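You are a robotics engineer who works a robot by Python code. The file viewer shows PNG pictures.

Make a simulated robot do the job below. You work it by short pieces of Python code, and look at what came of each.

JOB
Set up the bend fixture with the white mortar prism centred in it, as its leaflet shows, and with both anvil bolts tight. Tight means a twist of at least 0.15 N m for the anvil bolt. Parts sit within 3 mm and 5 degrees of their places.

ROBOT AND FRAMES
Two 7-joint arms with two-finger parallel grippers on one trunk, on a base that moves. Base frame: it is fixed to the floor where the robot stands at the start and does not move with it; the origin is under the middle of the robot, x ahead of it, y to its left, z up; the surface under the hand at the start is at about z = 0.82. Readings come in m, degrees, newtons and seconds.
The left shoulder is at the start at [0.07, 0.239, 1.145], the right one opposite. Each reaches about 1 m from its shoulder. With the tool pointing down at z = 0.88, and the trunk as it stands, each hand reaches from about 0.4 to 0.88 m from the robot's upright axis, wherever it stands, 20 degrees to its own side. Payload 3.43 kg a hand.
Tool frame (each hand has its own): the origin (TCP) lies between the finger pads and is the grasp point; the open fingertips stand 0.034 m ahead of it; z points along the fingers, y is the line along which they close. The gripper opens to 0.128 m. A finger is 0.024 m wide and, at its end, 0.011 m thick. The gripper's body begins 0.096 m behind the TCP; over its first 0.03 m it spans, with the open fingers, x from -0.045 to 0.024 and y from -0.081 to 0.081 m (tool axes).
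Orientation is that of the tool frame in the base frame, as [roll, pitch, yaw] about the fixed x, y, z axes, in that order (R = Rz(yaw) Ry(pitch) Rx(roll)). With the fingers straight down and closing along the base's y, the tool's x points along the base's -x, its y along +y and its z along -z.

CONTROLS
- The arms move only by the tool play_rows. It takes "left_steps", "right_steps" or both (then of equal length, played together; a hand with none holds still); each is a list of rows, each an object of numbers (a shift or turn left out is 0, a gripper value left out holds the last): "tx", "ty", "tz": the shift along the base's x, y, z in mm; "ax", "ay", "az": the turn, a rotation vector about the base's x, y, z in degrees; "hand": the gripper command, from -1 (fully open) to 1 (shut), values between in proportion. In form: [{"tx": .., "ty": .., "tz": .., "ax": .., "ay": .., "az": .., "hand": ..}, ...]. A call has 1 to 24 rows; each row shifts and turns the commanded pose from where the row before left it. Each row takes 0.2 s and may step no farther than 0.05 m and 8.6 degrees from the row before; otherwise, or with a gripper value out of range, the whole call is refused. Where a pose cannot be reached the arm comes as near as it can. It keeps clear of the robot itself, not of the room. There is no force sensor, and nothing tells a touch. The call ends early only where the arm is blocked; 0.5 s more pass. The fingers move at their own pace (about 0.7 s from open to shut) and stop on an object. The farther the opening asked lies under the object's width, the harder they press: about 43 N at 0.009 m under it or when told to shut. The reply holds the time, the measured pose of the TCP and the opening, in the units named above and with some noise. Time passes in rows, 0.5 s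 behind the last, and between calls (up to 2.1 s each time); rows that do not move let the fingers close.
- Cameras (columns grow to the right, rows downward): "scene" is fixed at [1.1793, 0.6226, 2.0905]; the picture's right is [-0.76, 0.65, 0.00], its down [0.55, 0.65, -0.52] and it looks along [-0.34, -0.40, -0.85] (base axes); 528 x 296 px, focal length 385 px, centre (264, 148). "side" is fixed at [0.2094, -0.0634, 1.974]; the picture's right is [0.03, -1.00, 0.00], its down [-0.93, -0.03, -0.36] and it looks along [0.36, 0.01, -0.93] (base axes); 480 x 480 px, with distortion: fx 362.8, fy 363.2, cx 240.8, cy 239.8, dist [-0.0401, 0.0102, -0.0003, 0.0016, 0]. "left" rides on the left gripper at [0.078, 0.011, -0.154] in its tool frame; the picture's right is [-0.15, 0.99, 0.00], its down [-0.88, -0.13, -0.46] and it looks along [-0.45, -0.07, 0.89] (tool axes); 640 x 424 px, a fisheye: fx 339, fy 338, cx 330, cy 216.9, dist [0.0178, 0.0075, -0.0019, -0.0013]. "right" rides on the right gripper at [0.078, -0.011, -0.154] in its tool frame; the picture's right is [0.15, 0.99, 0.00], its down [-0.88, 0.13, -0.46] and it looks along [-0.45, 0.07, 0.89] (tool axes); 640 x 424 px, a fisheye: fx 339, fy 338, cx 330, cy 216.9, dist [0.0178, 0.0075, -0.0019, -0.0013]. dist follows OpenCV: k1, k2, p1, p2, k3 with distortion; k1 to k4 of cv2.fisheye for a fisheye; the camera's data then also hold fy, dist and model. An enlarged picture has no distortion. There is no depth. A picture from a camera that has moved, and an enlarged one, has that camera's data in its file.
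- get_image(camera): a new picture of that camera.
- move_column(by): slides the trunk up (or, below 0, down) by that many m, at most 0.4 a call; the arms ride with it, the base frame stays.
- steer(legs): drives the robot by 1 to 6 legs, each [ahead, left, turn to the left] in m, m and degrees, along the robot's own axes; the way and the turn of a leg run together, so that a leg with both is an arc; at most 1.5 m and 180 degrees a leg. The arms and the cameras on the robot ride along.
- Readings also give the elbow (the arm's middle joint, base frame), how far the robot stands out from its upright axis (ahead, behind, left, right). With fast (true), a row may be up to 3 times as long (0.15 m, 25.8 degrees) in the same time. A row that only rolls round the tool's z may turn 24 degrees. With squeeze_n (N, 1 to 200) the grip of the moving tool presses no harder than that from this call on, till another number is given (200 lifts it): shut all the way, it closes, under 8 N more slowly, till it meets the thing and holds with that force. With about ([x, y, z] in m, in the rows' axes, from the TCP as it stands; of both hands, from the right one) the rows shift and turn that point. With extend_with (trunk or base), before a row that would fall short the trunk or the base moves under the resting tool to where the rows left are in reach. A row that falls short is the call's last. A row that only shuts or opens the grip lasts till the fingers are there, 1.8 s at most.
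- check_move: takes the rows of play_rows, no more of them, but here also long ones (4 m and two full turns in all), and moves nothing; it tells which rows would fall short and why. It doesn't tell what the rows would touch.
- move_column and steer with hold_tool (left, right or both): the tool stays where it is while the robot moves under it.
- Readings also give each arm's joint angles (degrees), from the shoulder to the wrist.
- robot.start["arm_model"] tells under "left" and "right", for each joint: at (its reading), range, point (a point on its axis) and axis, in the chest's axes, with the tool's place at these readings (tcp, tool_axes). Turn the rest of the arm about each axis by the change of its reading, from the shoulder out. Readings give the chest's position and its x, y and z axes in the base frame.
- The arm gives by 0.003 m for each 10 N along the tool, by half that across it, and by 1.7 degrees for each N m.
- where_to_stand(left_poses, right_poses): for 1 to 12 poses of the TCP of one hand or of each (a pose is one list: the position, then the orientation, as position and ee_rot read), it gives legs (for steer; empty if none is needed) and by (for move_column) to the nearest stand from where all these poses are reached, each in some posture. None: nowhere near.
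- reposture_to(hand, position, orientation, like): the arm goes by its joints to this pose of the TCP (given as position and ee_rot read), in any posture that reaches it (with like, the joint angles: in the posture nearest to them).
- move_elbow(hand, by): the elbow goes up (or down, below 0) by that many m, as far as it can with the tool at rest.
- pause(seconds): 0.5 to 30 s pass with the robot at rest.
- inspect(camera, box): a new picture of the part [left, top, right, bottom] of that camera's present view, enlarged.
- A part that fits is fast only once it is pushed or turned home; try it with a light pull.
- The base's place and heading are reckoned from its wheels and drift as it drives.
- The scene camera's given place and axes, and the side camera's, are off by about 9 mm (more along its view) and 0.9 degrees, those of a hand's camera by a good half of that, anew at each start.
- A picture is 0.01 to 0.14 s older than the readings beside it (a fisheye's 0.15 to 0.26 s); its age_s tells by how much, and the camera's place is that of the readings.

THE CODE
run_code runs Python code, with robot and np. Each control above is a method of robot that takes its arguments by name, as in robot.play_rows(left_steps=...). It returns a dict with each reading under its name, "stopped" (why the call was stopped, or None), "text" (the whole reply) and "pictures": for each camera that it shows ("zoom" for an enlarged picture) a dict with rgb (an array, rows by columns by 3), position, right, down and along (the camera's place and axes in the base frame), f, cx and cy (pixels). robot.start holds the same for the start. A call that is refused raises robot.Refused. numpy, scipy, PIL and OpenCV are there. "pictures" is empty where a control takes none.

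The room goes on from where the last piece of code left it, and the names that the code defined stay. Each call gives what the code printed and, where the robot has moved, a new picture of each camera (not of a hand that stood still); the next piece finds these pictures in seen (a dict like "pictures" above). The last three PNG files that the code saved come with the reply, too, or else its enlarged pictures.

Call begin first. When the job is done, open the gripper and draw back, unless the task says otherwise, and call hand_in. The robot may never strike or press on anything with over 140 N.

Request:
begin()

```text
The code runs in /workdir/runs/start0.
t: 0.0
left_position: [0.5921, 0.3031, 1.0782]
left_ee_rot: [-179.8, 0.0, -179.9]
left_opening: 0.1279
left_joint angles: [96.3, 47.9, -72.1, 99.7, -81.7, 111.3, -125.9]
left_elbow: [0.3774, 0.5359, 1.1865]
right_position: [0.5104, -0.1147, 1.0829]
right_ee_rot: [-179.9, -0.2, -180.0]
right_opening: 0.1279
right_joint angles: [107.8, 32.2, -84.3, 112.6, -70.3, 97.9, -97.4]
right_elbow: [0.4307, -0.4402, 1.2634]
trunk travel left (down, up): [-0.625, 0.315]
robot x, y, heading: [-0.0013, 0.0035, -0.1]
stands out: [0.648, 0.299, 0.619, 0.509]
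chest position: [0.0048, -0.0002, 1.144]
chest axes: [[1.0, 0.0, -0.0042], [0.0, 1.0, -0.0006], [0.0042, 0.0006, 1.0]]
at 0 s; pictures: scene, right, left, side
```

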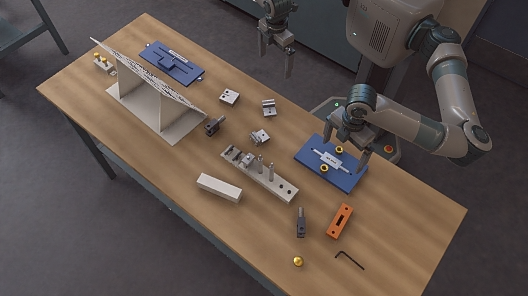

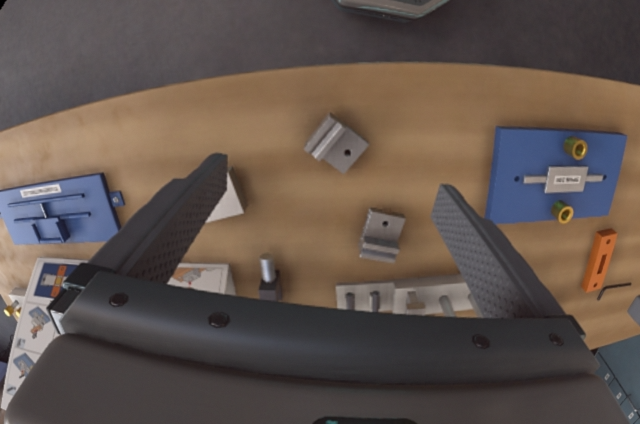

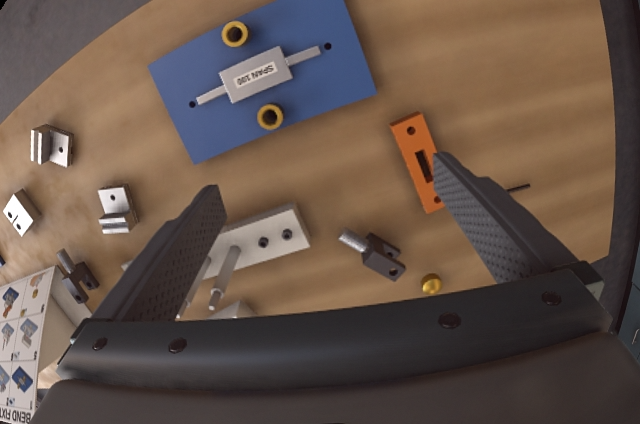

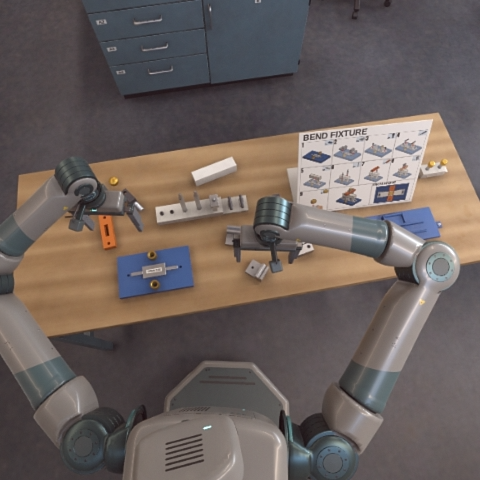

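```python
r=robot.inspect(camera="side", box=[285,110,445,220])
print(r['text'])
from PIL import Image
import cv2
Image.fromarray(r['pictures']['zoom']['rgb']).save('leaf.png')
print({k:(v if k!='rgb' else v.shape) for k,v in r['pictures']['zoom'].items()})
print(robot.start.keys())
print(robot.start['arm_model'])
```

```text
2.95 times; it has an f, cx and cy of its own
{'position': array([ 0.2094, -0.0634,  1.974 ]), 'right': array([ 0.031 , -0.9995,  0.    ]), 'down': array([-0.9307, -0.0289, -0.3646]), 'along': array([ 0.3645,  0.0113, -0.9312]), 'f': 1070.5, 'cx': -130.5, 'cy': 463.0, 'age_s': 0.077, 'rgb': (480, 480, 3)}
dict_keys(['stopped', 'text', 't', 'left_position', 'left_ee_rot', 'left_opening', 'left_joint angles', 'left_elbow', 'right_position', 'right_ee_rot', 'right_opening', 'right_joint angles', 'right_elbow', 'trunk travel left (down, up)', 'robot x, y, heading', 'stands out', 'chest position', 'chest axes', 'pictures', 'arm_model'])
{'left': {'at': [96.32, 47.9, -72.14, 99.68, -81.68, 111.27, -125.93], 'range': [[-66.0, 170.0], [-23.0, 147.0], [-147.0, 147.0], [2.0, 144.0], [-164.0, 164.0], [-115.0, 115.0], [-172.0, 172.0]], 'point': [[0.0652, 0.1626, 0.0007], [0.0652, 0.2387, 0.0008], [0.1508, 0.3341, 0.0107], [0.3722, 0.5357, 0.0464], [0.456, 0.4749, 0.0905], [0.5808, 0.3023, 0.1744], [0.5812, 0.3023, 0.1194]], 'axis': [[0.0, -1.0, -0.0006], [-0.1143, -0.0006, 0.9934], [-0.666, -0.742, -0.0771], [0.3349, -0.205, -0.9197], [-0.545, 0.754, -0.3666], [0.809, 0.5878, 0.0062], [-0.0074, -0.0004, 1.0]], 'slides': [False, False, False, False, False, False, False], 'tcp': [0.5825, 0.3024, -0.0616], 'tool_axes': [[-1.0, -0.0012, -0.0074], [-0.0012, 1.0, 0.0004], [0.0074, 0.0004, -1.0]]}, 'right': {'at': [107.75, 32.16, -84.3, 112.59, -70.32, 97.87, -97.43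], 'range': [[-66.0, 170.0], [-23.0, 147.0], [-147.0, 147.0], [2.0, 144.0], [-164.0, 164.0], [-115.0, 115.0], [-172.0, 172.0]], 'point': [[0.0652, -0.164, 0.0005], [0.0652, -0.2402, 0.0005], [0.1686, -0.3086, 0.0341], [0.4255, -0.4408, 0.1208], [0.4694, -0.3405, 0.1468], [0.4986, -0.1157, 0.1785], [0.499, -0.1157, 0.1235]], 'axis': [[0.0, -1.0, -0.0006], [0.3089, 0.0006, -0.9511], [0.8051, -0.5325, 0.2612], [-0.3577, -0.0846, 0.93], [0.1275, 0.9821, 0.1384], [-0.9915, 0.1298, -0.0073], [0.0075, 0.0006, -1.0]], 'slides': [False, False, False, False, False, False, False], 'tcp': [0.5004, -0.1156, -0.0575], 'tool_axes': [[-1.0, 0.0005, -0.0075], [0.0005, 1.0, 0.0006], [0.0075, 0.0006, -1.0]]}}
at 0 s; pictures: leaf.png
```

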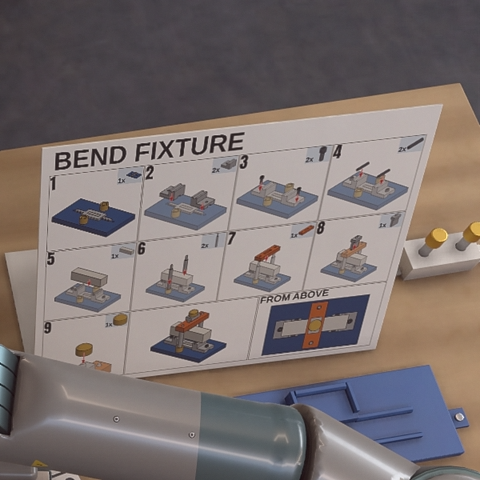

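```python
def zoom(cam,box,name=None,scale=2):
    r=robot.inspect(camera=cam, box=list(box))
    p=r['pictures']['zoom']
    im=Image.fromarray(p['rgb'])
    if scale!=1: im=im.resize((int(im.width*scale),int(im.height*scale)),Image.LANCZOS)
    if name: im.save(name)
    return p
zoom('side',[298,135,368,205],'a.png')
zoom('side',[358,125,428,195],'b.png')
zoom('side',[330,165,420,215],'c.png');
```

```text
at 0 s; pictures: a.png, b.png, c.png
```

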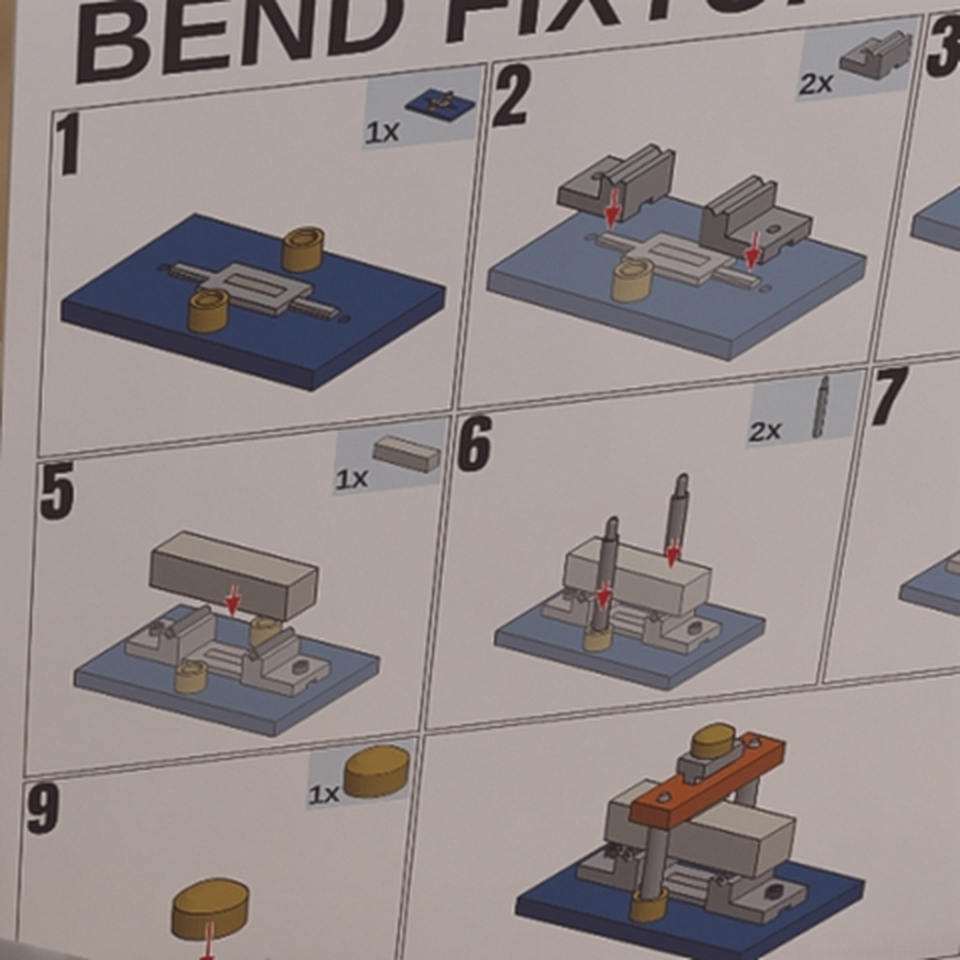

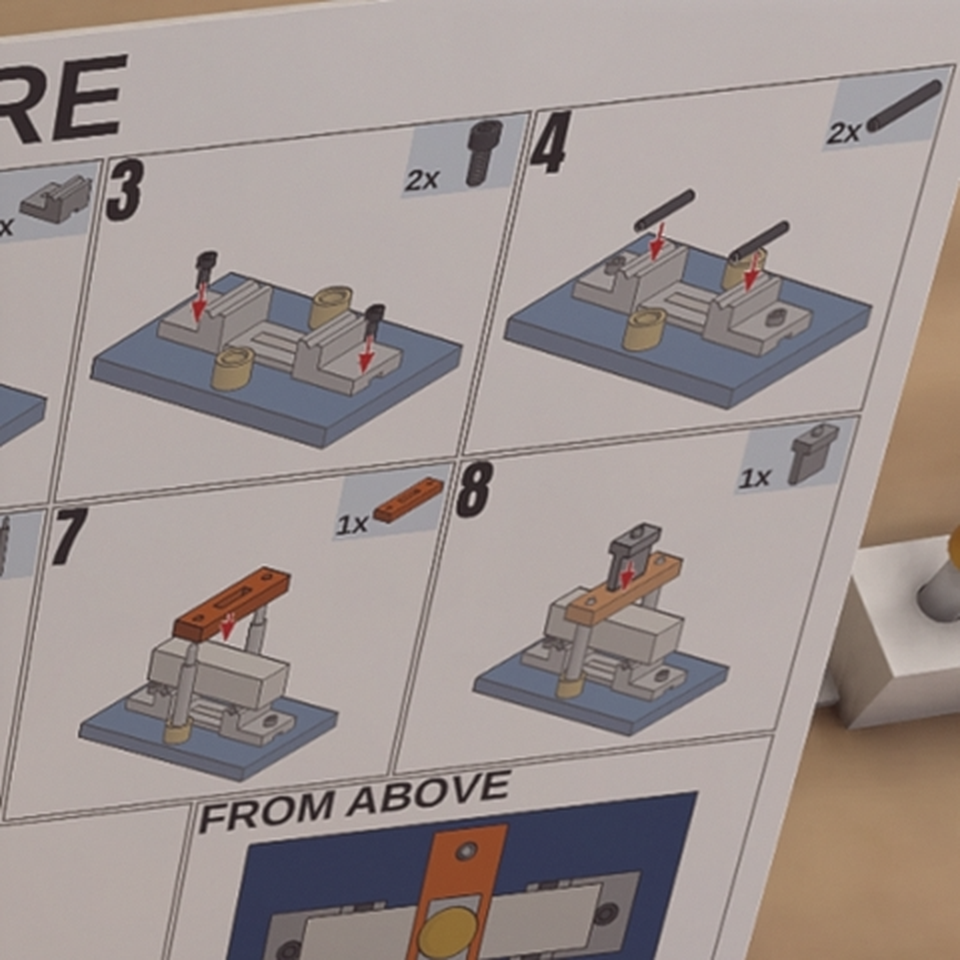

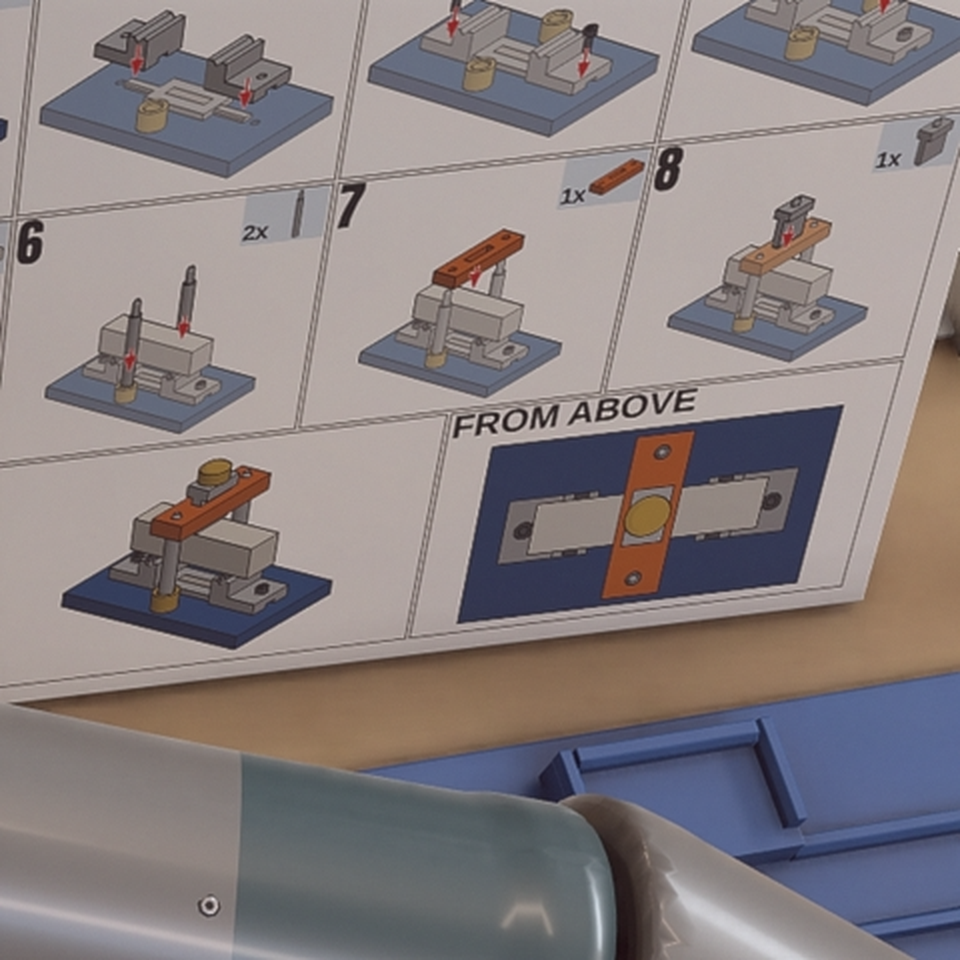

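```python
zoom('side',[150,150,260,260],'a.png')
zoom('side',[105,225,205,325],'b.png')
zoom('side',[55,165,165,275],'c.png');
```

```text
at 0 s; pictures: a.png, b.png, c.png
```

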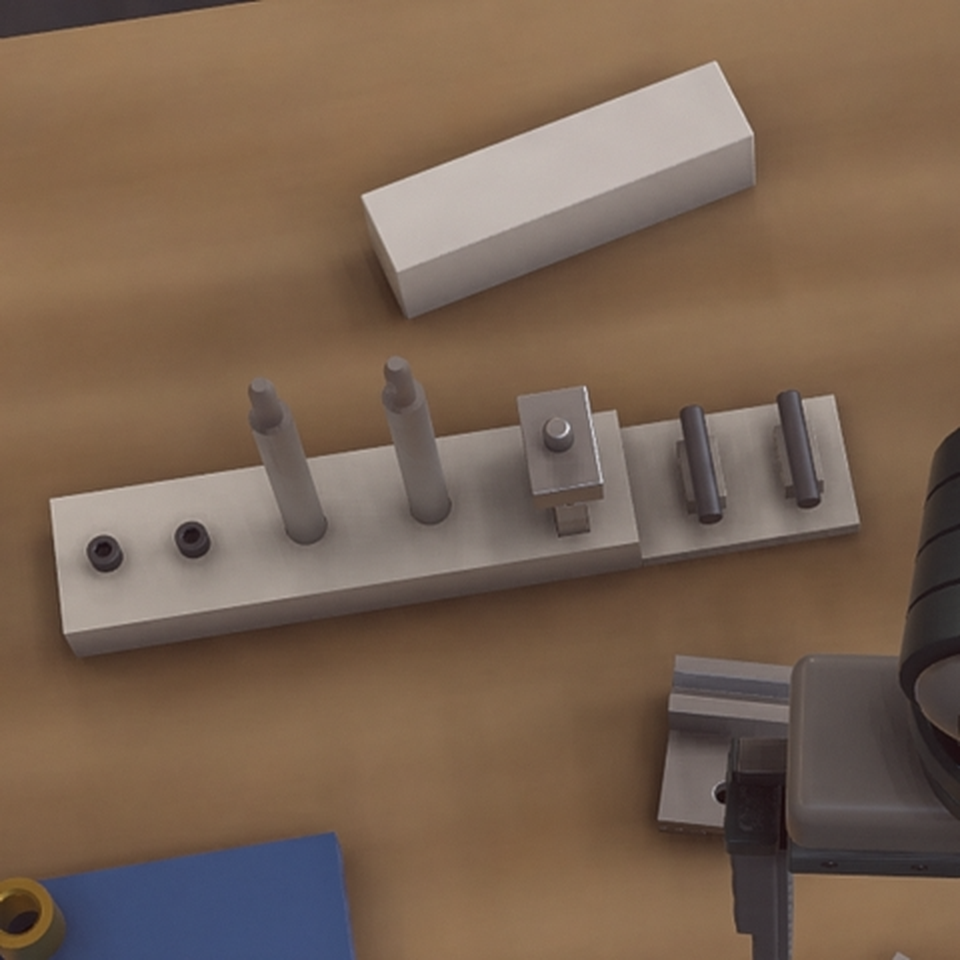

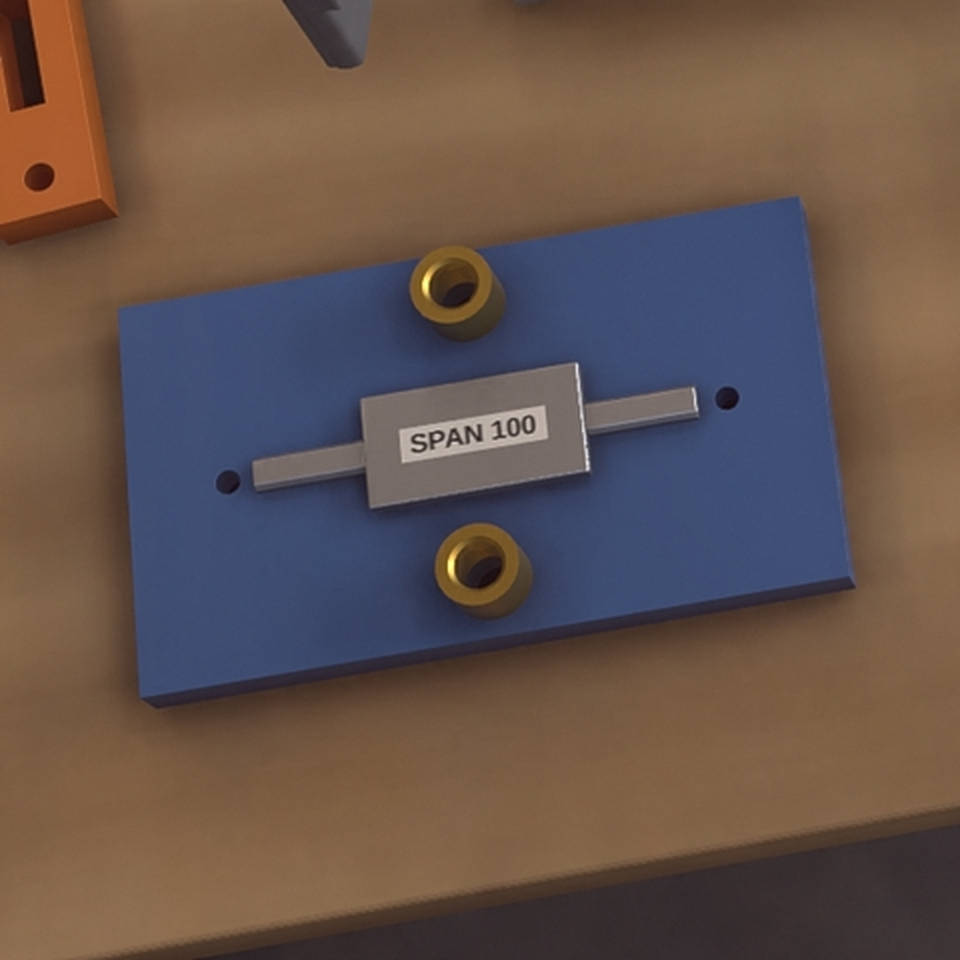

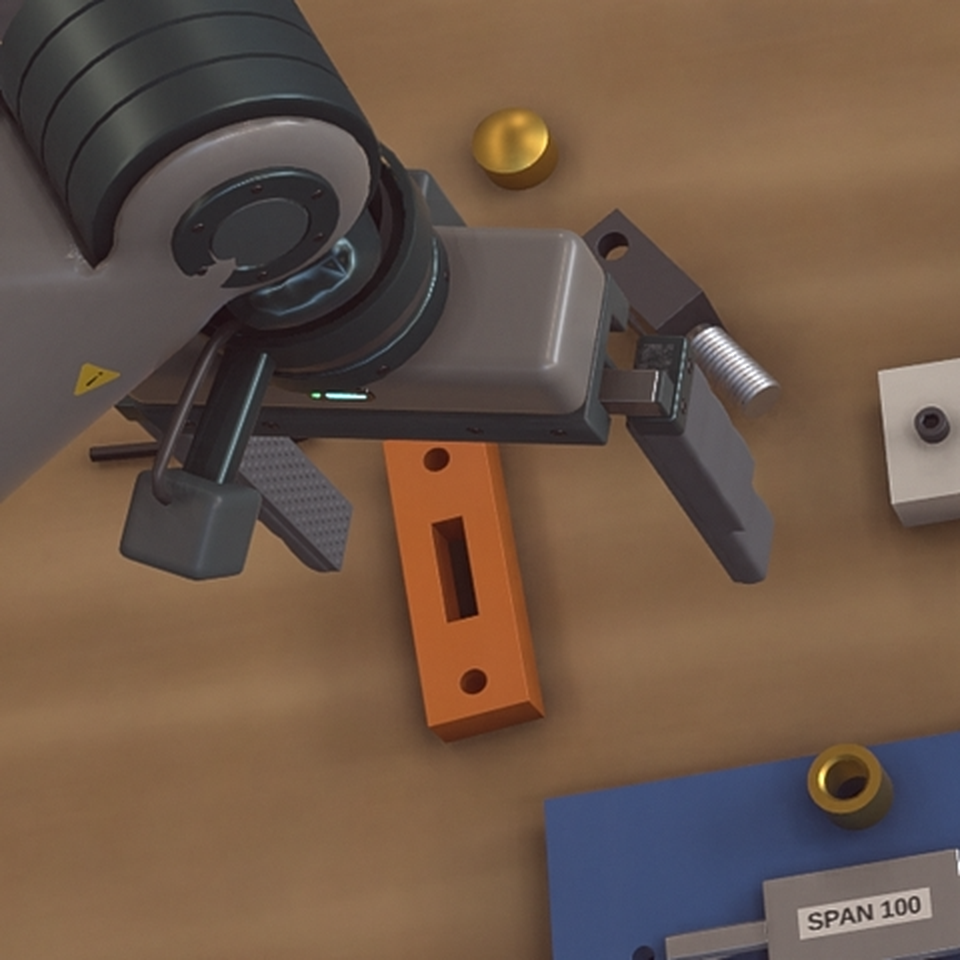

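```python
zoom('scene',[190,125,310,215],'a.png')
zoom('scene',[190,75,290,150],'b.png')
zoom('scene',[275,185,385,275],'c.png');
```

```text
at 0 s; pictures: a.png, b.png, c.png
```

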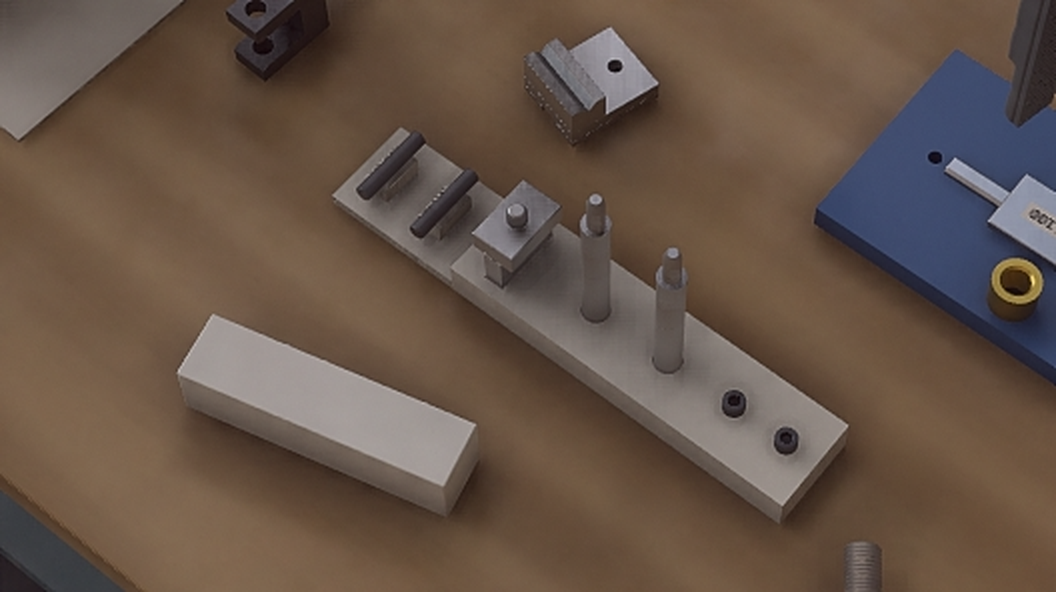

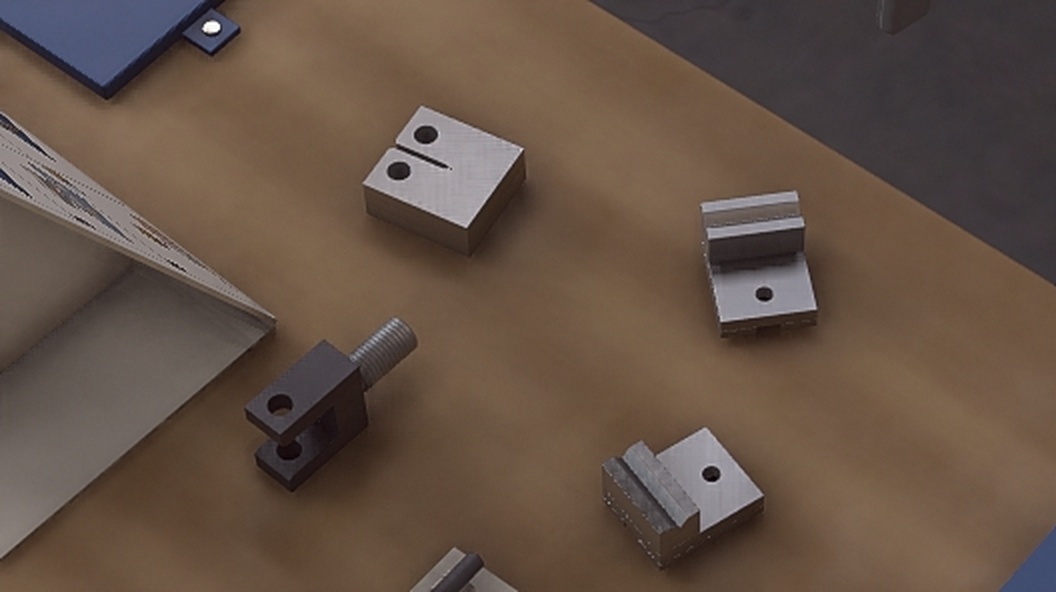

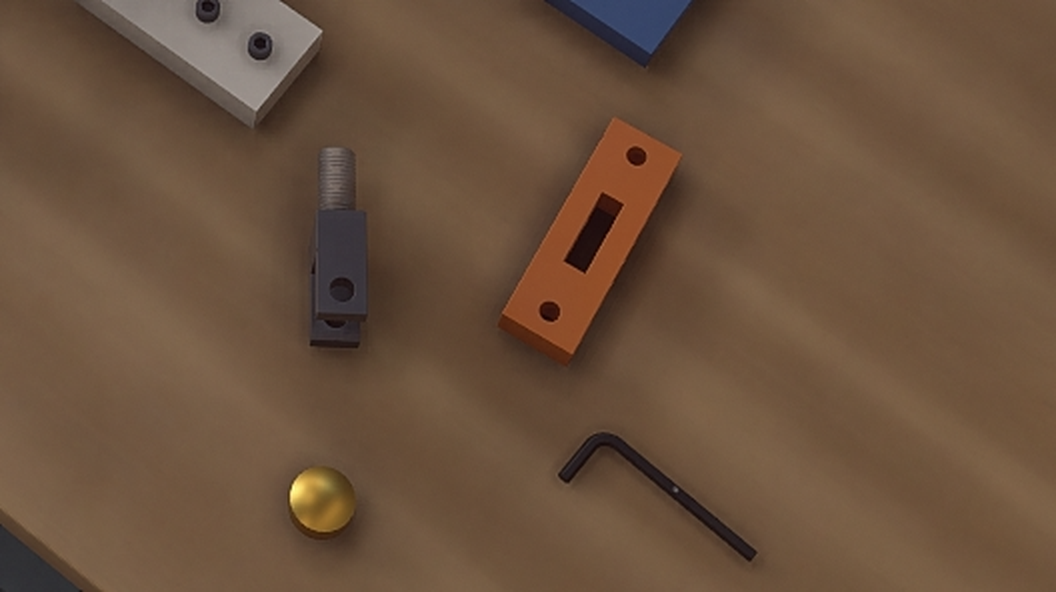

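```python
for c,p in robot.start['pictures'].items():
    print(c,{k:(v if k!='rgb' else v.shape) for k,v in p.items()})
from scipy.spatial.transform import Rotation as Rot
np.set_printoptions(precision=4,suppress=True,linewidth=150)
def ray(p,u,v):
    f=p['f']; fy=p.get('fy',f)
    if 'dist' in p and p['dist'] is not None:
        K=np.array([[f,0,p['cx']],[0,fy,p['cy']],[0,0,1.]])
        pt=np.array([[[u,v]]],float)
        if 'fish' in str(p.get('model','')):
            x,y=cv2.fisheye.undistortPoints(pt,K,np.array(p['dist'],float))[0,0]
        else:
            x,y=cv2.undistortPoints(pt,K,np.array(p['dist'],float))[0,0]
    else:
        x=(u-p['cx'])/f; y=(v-p['cy'])/fy
    d=x*np.array(p['right'])+y*np.array(p['down'])+np.array(p['along'])
    return np.array(p['position']),d/np.linalg.norm(d)
def onz(p,u,v,z):
    o,d=ray(p,u,v); return o+d*(z-o[2])/d[2]
def tri(rays):
    A=np.zeros((3,3));b=np.zeros(3)
    for o,d in rays:
        M=np.eye(3)-np.outer(d,d);A+=M;b+=M@o
    X=np.linalg.solve(A,b)
    return X,[np.linalg.norm(np.cross(X-o,d)) for o,d in rays]
S=robot.start['pictures']
for n,(a,b,z) in dict(holeL=(129,274,.835),holeR=(180,266,.835),bushF=(152,254,.855),bushN=(155,283,.855),bolt1=(162,212,.85),bolt2=(172,210,.85),post1=(180,195,.92),post2=(195,193,.92),blade=(213,199,.89),roll1=(230,202,.845),roll2=(241,200,.845),prism=(214,169,.86),bridge=(107,230,.84),cap=(114,181,.835),anvA=(233,235,.835),anvB=(257,269,.835)).items():
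    print(n,onz(S['side'],a,b,z))
import os; print(os.listdir('.'))
```

```text
scene {'position': array([1.1793, 0.6226, 2.0905]), 'right': array([-0.7634,  0.6459,  0.    ]), 'down': array([ 0.5507,  0.6509, -0.5225]), 'along': array([-0.3375, -0.3989, -0.8526]), 'f': 385.0, 'cx': 264.0, 'cy': 148.0, 'age_s': 0.044, 'rgb': (296, 528, 3)}
right {'position': array([ 0.4318, -0.1255,  1.237 ]), 'right': array([-1.465e-01,  9.892e-01,  9.000e-04]), 'down': array([0.8808, 0.1301, 0.4552]), 'along': array([ 0.4502,  0.0674, -0.8904]), 'f': 339.0, 'cx': 330.0, 'cy': 216.9, 'fy': 338.0, 'dist': array([ 0.0178,  0.0075, -0.0019, -0.0013]), 'model': 'fisheye', 'age_s': 0.197, 'rgb': (424, 640, 3)}
left {'position': array([0.515 , 0.3146, 1.2309]), 'right': array([ 0.1452,  0.9894, -0.0031]), 'down': array([ 0.8811, -0.1279,  0.4553]), 'along': array([ 0.4501, -0.0688, -0.8903]), 'f': 339.0, 'cx': 330.0, 'cy': 216.9, 'fy': 338.0, 'dist': array([ 0.0178,  0.0075, -0.0019, -0.0013]), 'model': 'fisheye', 'age_s': 0.156, 'rgb': (424, 640, 3)}
side {'position': array([ 0.2094, -0.0634,  1.974 ]), 'right': array([ 0.031 , -0.9995,  0.    ]), 'down': array([-0.9307, -0.0289, -0.3646]), 'along': array([ 0.3645,  0.0113, -0.9312]), 'f': 362.8, 'cx': 240.8, 'cy': 239.8, 'fy': 363.2, 'dist': array([-0.0401,  0.0102, -0.0003,  0.0016,  0.    ]), 'model': 'radial', 'age_s': 0.077, 'rgb': (480, 480, 3)}
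holeL [0.524 0.312 0.835]
holeR [0.5568 0.1472 0.835 ]
bushF [0.5885 0.2392 0.855 ]
bushN [0.4918 0.2181 0.855 ]
bolt1 [0.7435 0.2244 0.85  ]
bolt2 [0.7521 0.1907 0.85  ]
post1 [0.7736 0.154  0.92  ]
post2 [0.7824 0.1052 0.92  ]
blade [0.7778 0.0477 0.89  ]
roll1 [ 0.7914 -0.0077  0.845 ]
roll2 [ 0.8004 -0.0457  0.845 ]
prism [0.914  0.0545 0.86  ]
bridge [0.6749 0.4084 0.84  ]
cap [0.8695 0.4174 0.835 ]
anvA [ 0.6719 -0.0226  0.835 ]
anvB [ 0.5545 -0.1057  0.835 ]
['now.json', '.link', 'leaf.png', '.new', 'a.png', '.mark', 'c.png', '.shown', 'printed.txt', 'pics', 'b.png']
at 0 s; pictures: none, as the robot has not moved
```

```python
L=[]
for i in range(8):
    r=robot.pause(seconds=0.5)
    L.append(list(r['left_position'])+list(r['left_ee_rot'])+[r['left_opening']]+list(r['robot x, y, heading']))
print(np.array(L))
print(r['text'])
g=robot.get_image(camera='left')
print(g.keys()); print(g['text'])
print({k:(v if k!='rgb' else v.shape) for k,v in g['pictures']['left'].items()})
```

```text
[[   0.592     0.3036    1.0769 -179.8       0.     -179.9       0.1279   -0.0013    0.0035   -0.1   ]
 [   0.592     0.3035    1.0768 -179.8       0.     -179.9       0.1279   -0.0013    0.0035   -0.1   ]
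 [   0.5919    0.3036    1.0768 -179.8       0.     -179.9       0.1279   -0.0013    0.0035   -0.1   ]
 [   0.5919    0.3036    1.0769 -179.8       0.     -179.9       0.1279   -0.0013    0.0035   -0.1   ]
 [   0.5919    0.3036    1.0769 -179.8       0.     -179.9       0.1279   -0.0013    0.0035   -0.1   ]
 [   0.5919    0.3036    1.0769 -179.8       0.     -179.9       0.1279   -0.0013    0.0035   -0.1   ]
 [   0.5919    0.3036    1.0769 -179.8       0.     -179.9       0.1279   -0.0013    0.0035   -0.1   ]
 [   0.5919    0.3036    1.0769 -179.8       0.     -179.9       0.1279   -0.0013    0.0035   -0.1   ]]
t: 4.1
left_position: [0.5919, 0.3036, 1.0769]
left_ee_rot: [-179.8, 0.0, -179.9]
left_opening: 0.1279
left_joint angles: [96.3, 47.8, -72.1, 99.5, -81.7, 111.3, -126.0]
left_elbow: [0.3786, 0.5377, 1.189]
right_position: [0.5106, -0.1134, 1.083]
right_ee_rot: [-179.8, -0.2, -180.0]
right_opening: 0.1279
right_joint angles: [107.8, 32.1, -84.3, 112.4, -70.3, 97.9, -97.5]
right_elbow: [0.4307, -0.4402, 1.2634]
trunk travel left (down, up): [-0.625, 0.315]
robot x, y, heading: [-0.0013, 0.0035, -0.1]
stands out: [0.649, 0.299, 0.619, 0.508]
chest position: [0.0048, -0.0002, 1.144]
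chest axes: [[1.0, 0.0, -0.0042], [0.0, 1.0, -0.0006], [0.0042, 0.0006, 1.0]]
dict_keys(['stopped', 'text', 'taken', 'pictures'])
taken
{'position': array([0.5156, 0.3145, 1.2306]), 'right': array([ 0.1457,  0.9893, -0.0015]), 'down': array([ 0.8819, -0.1292,  0.4533]), 'along': array([ 0.4483, -0.0673, -0.8913]), 'f': 339.0, 'cx': 330.0, 'cy': 216.9, 'fy': 338.0, 'dist': array([ 0.0178,  0.0075, -0.0019, -0.0013]), 'model': 'fisheye', 'age_s': 0.165, 'rgb': (424, 640, 3)}
at 4 s; pictures: scene, side
```

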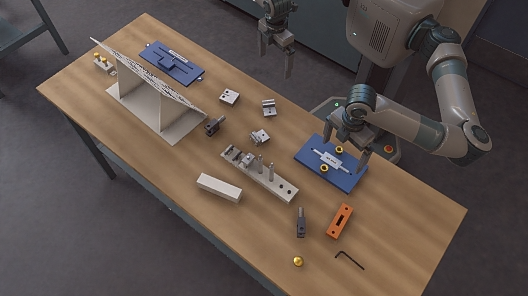

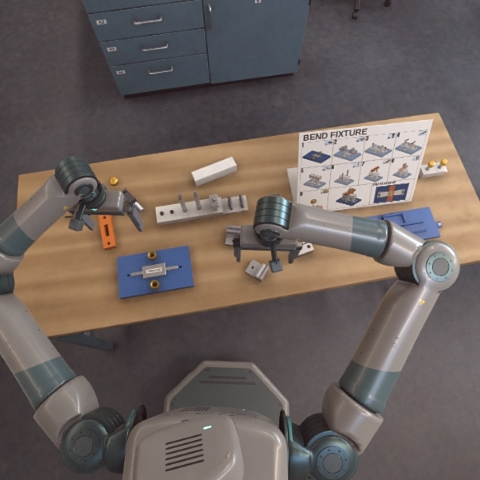

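```python
def Rpsi(psi):  # fingers down, closing along y turned by psi about z
    return Rot.from_euler('z',psi,degrees=True).as_matrix()@np.diag([-1.,1,-1])
def rpy(R): return Rot.from_matrix(R).as_euler('xyz',degrees=True)
def pose6(p,psi): return [float(x) for x in list(p)+list(rpy(Rpsi(psi)))]
P=[pose6((0.914,0.055,0.87),110),pose6((0.914,0.055,0.97),110),pose6((0.555,-0.105,0.86),50),pose6((0.67,-0.04,0.86),0),pose6((0.80,-0.045,0.87),11),pose6((0.87,0.417,0.86),11),pose6((0.524,0.312,0.88),11),pose6((0.49,0.218,1.05),11),pose6((0.557,0.147,0.88),100)]
w=robot.where_to_stand(left_poses=P)
print(w['text'])
for p in P:
    print(np.round(p,2), robot.where_to_stand(left_poses=[p])['text'])
```

```text
legs: [[0.225, -0.075, 0.0]]
by: -0.2
[  0.91   0.06   0.87 180.     0.   -70.  ] legs: [[0.3, 0.0, 0.0]]
by: 0.0
[  0.91   0.06   0.97 180.     0.   -70.  ] legs: [[0.3, 0.0, 0.0]]
by: 0.0
[   0.56   -0.1     0.86 -180.      0.   -130.  ] legs: []
by: 0.1
[  0.67  -0.04   0.86 180.     0.   180.  ] legs: [[0.075, 0.0, 0.0]]
by: 0.0
[   0.8    -0.04    0.87 -180.      0.   -169.  ] legs: [[0.15, -0.075, 0.0]]
by: 0.0
[   0.87    0.42    0.86 -180.      0.   -169.  ] legs: [[0.225, 0.0, 0.0]]
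by: 0.0
[   0.52    0.31    0.88 -180.      0.   -169.  ] legs: []
by: 0.0
[   0.49    0.22    1.05 -180.      0.   -169.  ] legs: []
by: 0.0
[  0.56   0.15   0.88 180.     0.   -80.  ] legs: []
by: 0.0
at 4 s; pictures: scene, side
```

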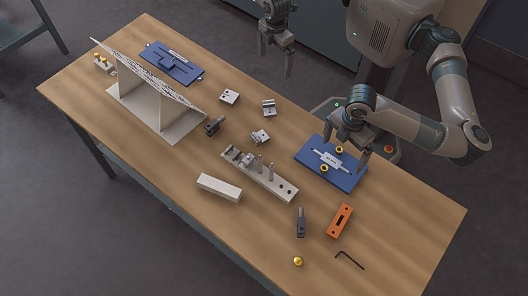

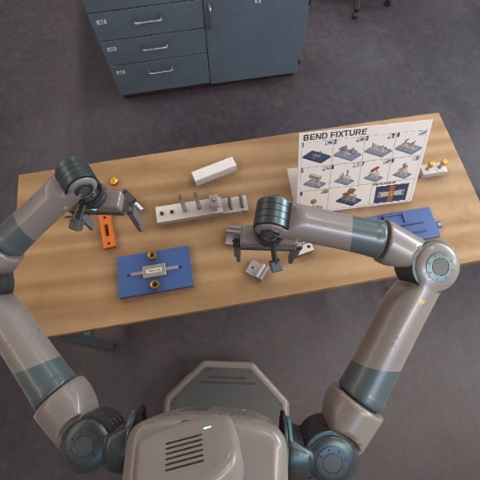

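```python
zoom('side',[0,260,320,480],'a.png')
zoom('scene',[280,0,480,200],'b.png')
zoom('scene',[20,60,280,296],'c.png')
for uv in [(42,337),(200,313),(330,293),(18,175),(438,114)]:
    print(uv,onz(S['side'],*uv,0.82))
for uv in [(205,361),(250,363),(165,400),(290,403)]:
    print(uv,onz(S['side'],*uv,0.25))
```

```text
(42, 337) [0.3147 0.5644 0.82  ]
(200, 313) [0.408  0.0724 0.82  ]
(330, 293) [ 0.4853 -0.3437  0.82  ]
(18, 175) [0.895  0.7926 0.82  ]
(438, 114) [ 1.2267 -0.8226  0.82  ]
(205, 361) [0.2898 0.1018 0.25  ]
(250, 363) [ 0.2879 -0.1023  0.25  ]
(165, 400) [0.1198 0.2673 0.25  ]
(290, 403) [ 0.126  -0.2806  0.25  ]
at 4 s; pictures: a.png, b.png, c.png
```

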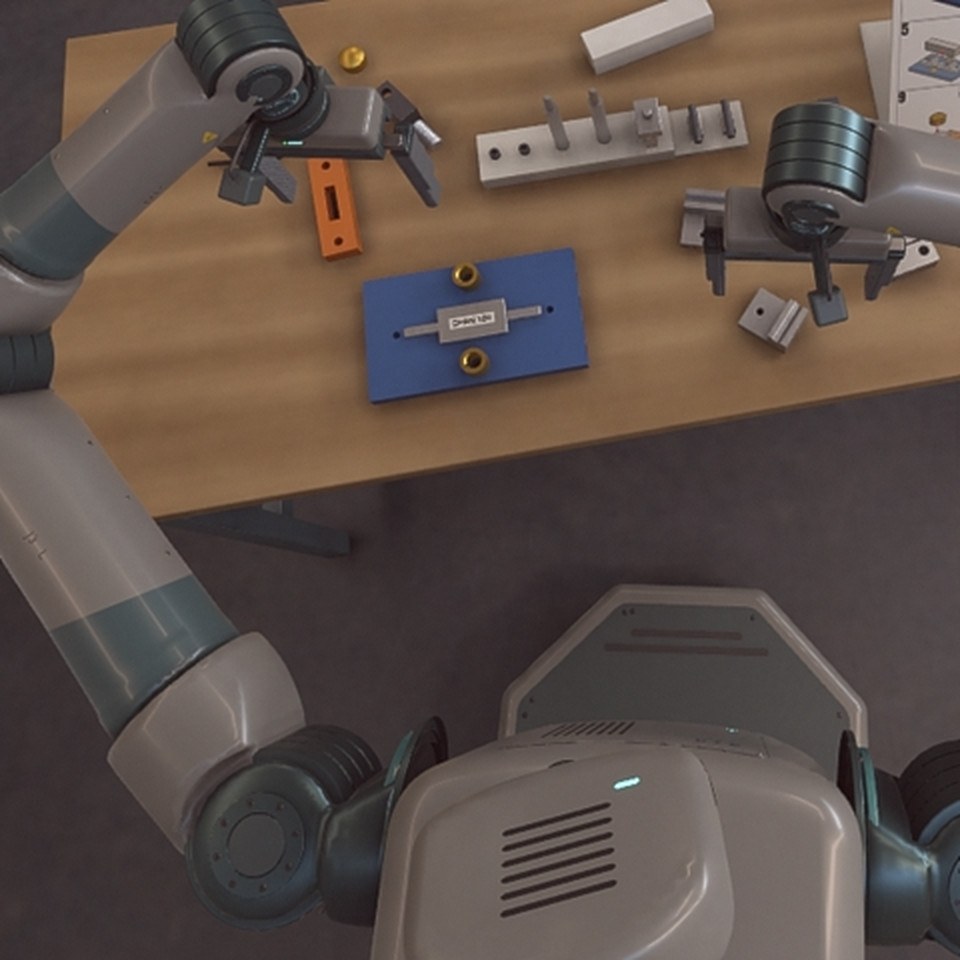

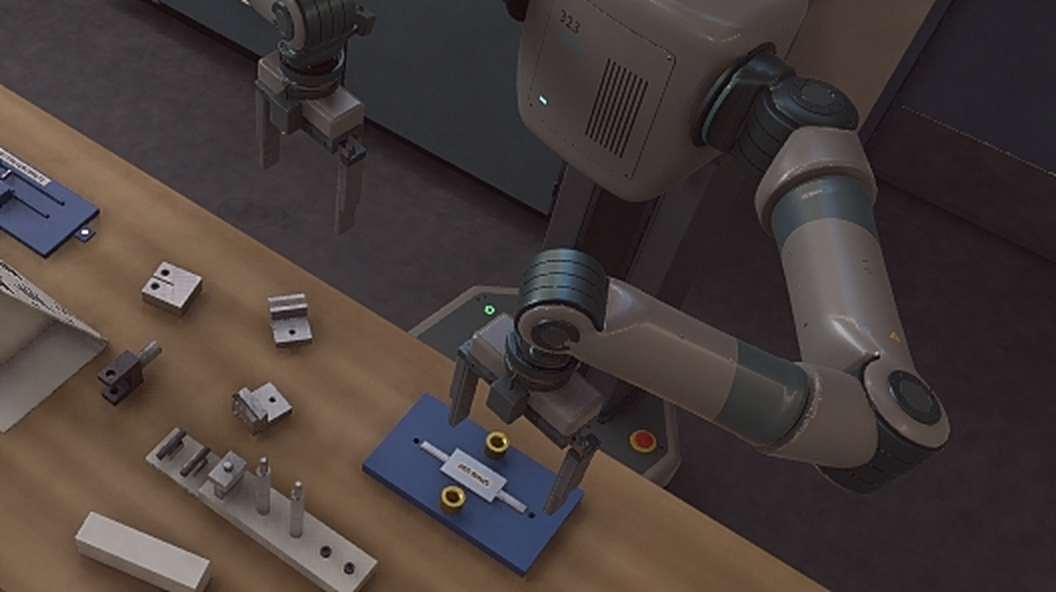

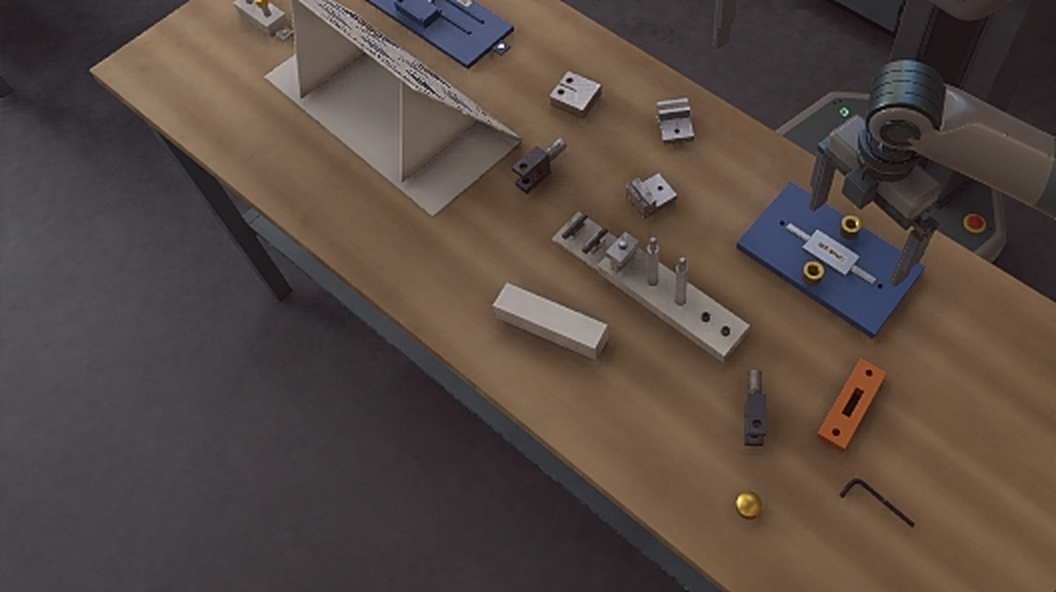

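```python
print(tri([ray(S['side'],433,119),ray(S['scene'],90,37)]))
r=robot.steer(legs=[[0.15,0.10,0],[0,0,10]])
print(r['text'])
```

```text
(array([ 0.9647, -0.6231,  1.0949]), [np.float64(0.00017903851592435767), np.float64(0.00017903851592429525)])
t: 6.4
left_position: [0.6772, 0.5005, 1.0779]
left_ee_rot: [179.9, 0.0, -170.0]
left_opening: 0.1279
left_joint angles: [96.3, 47.8, -72.1, 99.6, -81.6, 111.3, -126.0]
left_elbow: [0.4254, 0.6942, 1.1871]
right_position: [0.6688, 0.0757, 1.0815]
right_ee_rot: [-180.0, -0.1, -170.0]
right_opening: 0.1279
right_joint angles: [107.8, 32.2, -84.3, 112.5, -70.3, 98.0, -97.5]
right_elbow: [0.6468, -0.258, 1.2635]
trunk travel left (down, up): [-0.625, 0.315]
robot x, y, heading: [0.146, 0.1044, 10.2]
stands out: [0.649, 0.299, 0.617, 0.51]
chest position: [0.153, 0.1023, 1.1452]
chest axes: [[0.9847, 0.1741, -0.0044], [-0.1741, 0.9847, 0.0007], [0.0044, 0.0001, 1.0]]
at 6 s; pictures: scene, right, left, side
```

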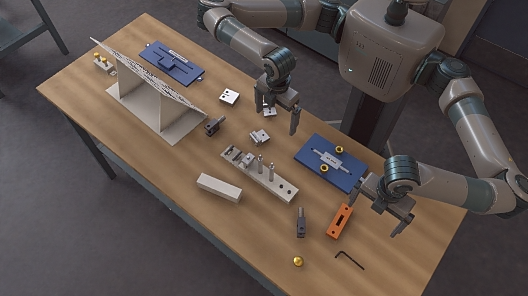

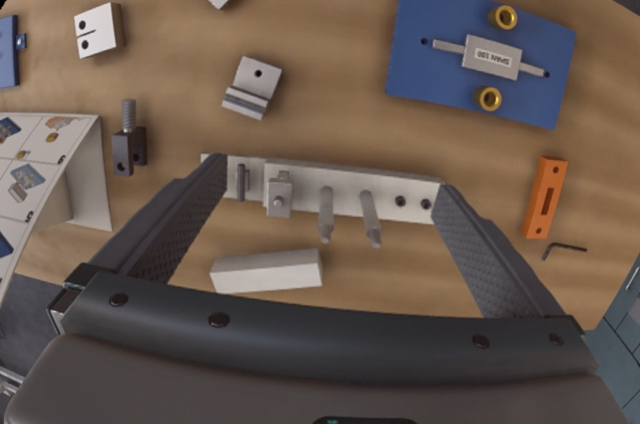

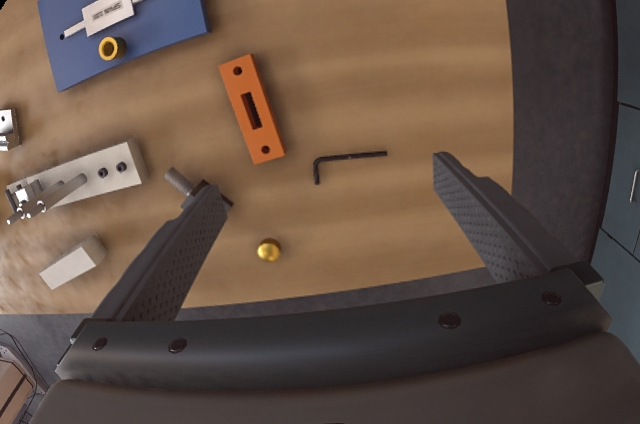

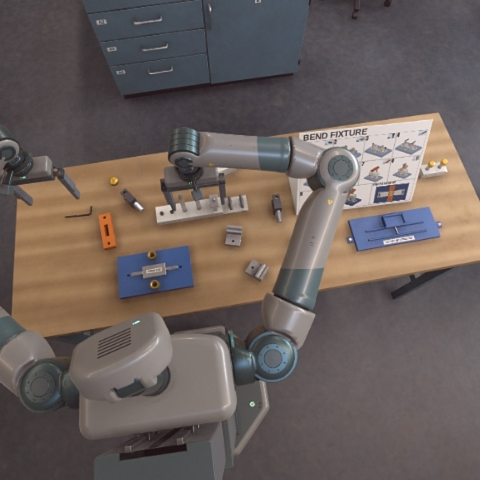

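```python
ST={'r':r}
def meas(h,r=None):
    r=r or ST['r']
    return np.array(r[h+'_position'],float), Rot.from_euler('xyz',r[h+'_ee_rot'],degrees=True).as_matrix()
def psi_of(R):
    y=R[:,1]; return np.degrees(np.arctan2(-y[0],y[1]))
CMD={h:list(meas(h)) for h in ('left','right')}
def show(h):
    p,R=meas(h); r=ST['r']
    tilt=np.degrees(R[:2,2])
    print(h,'p',p,'psi %.2f'%psi_of(R),'tilt',np.round(tilt,2),'open',r[h+'_opening'],'err(mm)',np.round((p-CMD[h][0])*1000,2),'q',np.array(r[h+'_joint angles']),'stop',r['stopped'])
def mkrows(dp,rv,step,astep,hand=None):
    n=max(1,int(np.ceil(max(np.linalg.norm(dp)*1000/step,np.linalg.norm(rv)/astep)-1e-9)))
    row=dict(tx=dp[0]*1000/n,ty=dp[1]*1000/n,tz=dp[2]*1000/n,ax=rv[0]/n,ay=rv[1]/n,az=rv[2]/n)
    row={k:float(v) for k,v in row.items()}
    if hand is not None: row['hand']=float(hand)
    return [dict(row) for _ in range(n)]
def play(h,rows,**kw):
    for i in range(0,len(rows),24):
        part=rows[i:i+24]
        r=robot.play_rows(**{h+'_steps':part},**kw); ST['r']=r
        for w in part:
            CMD[h][0]=CMD[h][0]+np.array([w.get('tx',0),w.get('ty',0),w.get('tz',0)])/1000
            CMD[h][1]=Rot.from_rotvec([w.get('ax',0),w.get('ay',0),w.get('az',0)],degrees=True).as_matrix()@CMD[h][1]
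        if r['stopped']:
            print('STOPPED',r['stopped']); CMD[h]=list(meas(h)); raise RuntimeError('stopped: '+str(r['stopped']))
    return r
def goto(h,p=None,psi=None,R=None,step=30,astep=7,hand=None,dpsi=None,quiet=False,**kw):
    p0,R0=CMD[h]
    p=p0 if p is None else np.array([p0[i] if p[i] is None else p[i] for i in range(3)],float)
    if psi is not None: R=Rpsi(psi)
    if dpsi is not None: rv=np.array([0,0,dpsi],float)
    elif R is not None: rv=Rot.from_matrix(R@R0.T).as_rotvec(degrees=True)
    else: rv=np.zeros(3)
    r=play(h,mkrows(p-p0,rv,step,astep,hand),**kw)
    if not quiet: show(h)
    return r
def rel(h,d,**kw): return goto(h,CMD[h][0]+np.array(d,float)/1000,**kw)
def wait(s=0.5):
    ST['r']=robot.pause(seconds=s); return ST['r']
goto('left',(0.56,0.26,1.02),psi=11)
wait(); show('left'); show('right')
print(ST['r']['text'])
```

```text
left p [0.5607 0.2635 1.02  ] psi 11.00 tilt [-0.28 -0.16] open 0.1279 err(mm) [ 0.7  3.5 -0. ] q [103.3  29.9 -85.  127.  -73.7  92.2 -81.1] stop None
left p [0.5606 0.263  1.0196] psi 11.30 tilt [-0.29 -0.06] open 0.1279 err(mm) [ 0.6  3.  -0.4] q [103.3  29.9 -85.  127.  -73.8  92.2 -80.9] stop None
right p [0.6686 0.0775 1.0826] psi 10.00 tilt [-0.1  -0.02] open 0.1279 err(mm) [-0.2  1.8  1.1] q [107.9  32.1 -84.2 112.4 -70.2  98.  -97.5] stop None
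t: 9.6
left_position: [0.5606, 0.263, 1.0196]
left_ee_rot: [-180.0, -0.3, -168.7]
left_opening: 0.1279
left_joint angles: [103.3, 29.9, -85.0, 127.0, -73.8, 92.2, -80.9]
left_elbow: [0.5135, 0.5979, 1.2338]
right_position: [0.6686, 0.0775, 1.0826]
right_ee_rot: [-180.0, -0.1, -170.0]
right_opening: 0.1279
right_joint angles: [107.9, 32.1, -84.2, 112.4, -70.2, 98.0, -97.5]
right_elbow: [0.6469, -0.2578, 1.2632]
trunk travel left (down, up): [-0.625, 0.315]
robot x, y, heading: [0.146, 0.1045, 10.2]
stands out: [0.555, 0.299, 0.493, 0.509]
chest position: [0.1508, 0.1029, 1.1443]
chest axes: [[0.9848, 0.1738, -0.0041], [-0.1738, 0.9848, 0.0], [0.0041, 0.0007, 1.0]]
at 10 s; pictures: scene, left, side
```

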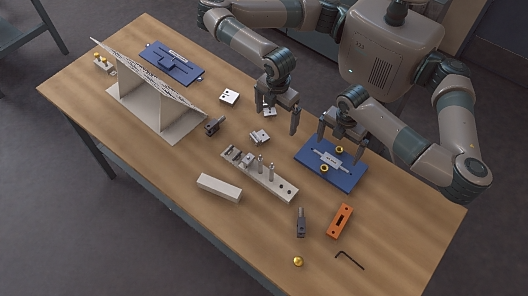

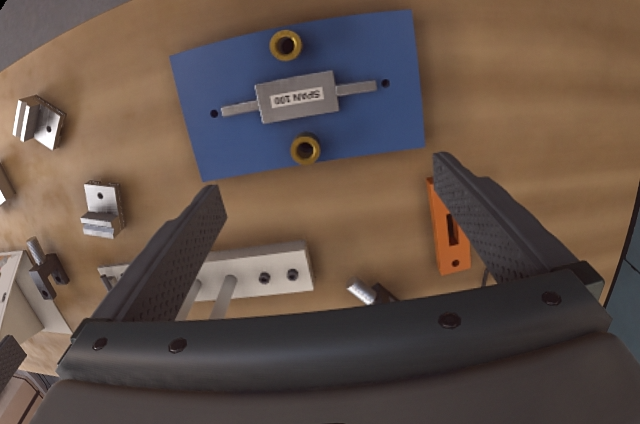

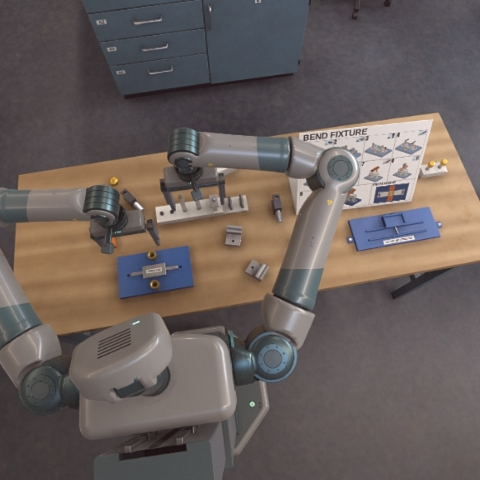

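```python
for k in range(2):
    rel('left',(10,0,0)); rel('left',(-10,0,0))
wait(); show('left')
g=robot.get_image(camera='left')['pictures']['left']
print({k:(v if k!='rgb' else v.shape) for k,v in g.items()})
z=zoom('left',[160,0,440,186],'a.png')
print({k:(v if k!='rgb' else v.shape) for k,v in z.items()})
z=zoom('left',[190,80,260,140],'b.png')
print({k:(v if k!='rgb' else v.shape) for k,v in z.items()})
print(repr(z['position'][0]),repr(z['right'][0]))
```

```text
left p [0.5686 0.2626 1.0217] psi 11.30 tilt [-0.2  -0.04] open 0.1279 err(mm) [-1.4  2.6  1.7] q [103.1  29.5 -85.  125.4 -74.1  92.6 -82.1] stop None
left p [0.5596 0.2621 1.02  ] psi 11.30 tilt [-0.2  -0.04] open 0.1279 err(mm) [-0.4  2.1 -0. ] q [103.3  29.7 -84.7 127.  -73.7  92.4 -80.6] stop None
left p [0.5695 0.2628 1.0213] psi 11.30 tilt [-0.29 -0.06] open 0.1279 err(mm) [-0.5  2.8  1.3] q [103.   29.5 -84.8 125.3 -73.9  92.8 -82.1] stop None
left p [0.5592 0.2624 1.0213] psi 11.30 tilt [-0.2  -0.04] open 0.1279 err(mm) [-0.8  2.4  1.3] q [104.1  29.7 -85.3 127.  -73.2  91.8 -80.9] stop None
left p [0.5592 0.2617 1.0211] psi 11.30 tilt [-0.29 -0.06] open 0.1279 err(mm) [-0.8  1.7  1.1] q [104.   29.8 -85.4 127.1 -73.3  91.8 -80.8] stop None
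{'position': array([0.4809, 0.2581, 1.1731]), 'right': array([-0.0476,  0.9988, -0.0016]), 'down': array([0.8911, 0.0433, 0.4518]), 'along': array([ 0.4513,  0.0202, -0.8921]), 'f': 339.0, 'cx': 330.0, 'cy': 216.9, 'fy': 338.0, 'dist': array([ 0.0178,  0.0075, -0.0019, -0.0013]), 'model': 'fisheye', 'age_s': 0.177, 'rgb': (424, 640, 3)}
{'position': array([0.4809, 0.2581, 1.1731]), 'right': array([-0.0476,  0.9988, -0.0016]), 'down': array([0.8911, 0.0433, 0.4518]), 'along': array([ 0.4513,  0.0202, -0.8921]), 'f': 623.1, 'cx': 397.4, 'cy': 603.0, 'age_s': 0.177, 'rgb': (640, 640, 3)}
{'position': array([0.4809, 0.2581, 1.1731]), 'right': array([-0.0476,  0.9988, -0.0016]), 'down': array([0.8911, 0.0433, 0.4518]), 'along': array([ 0.4513,  0.0202, -0.8921]), 'f': 2387.5, 'cx': 1125.7, 'cy': 1141.2, 'age_s': 0.177, 'rgb': (640, 640, 3)}
np.float64(0.4809) np.float64(-0.0476)
at 13 s; pictures: scene, side, a.png, b.png
```

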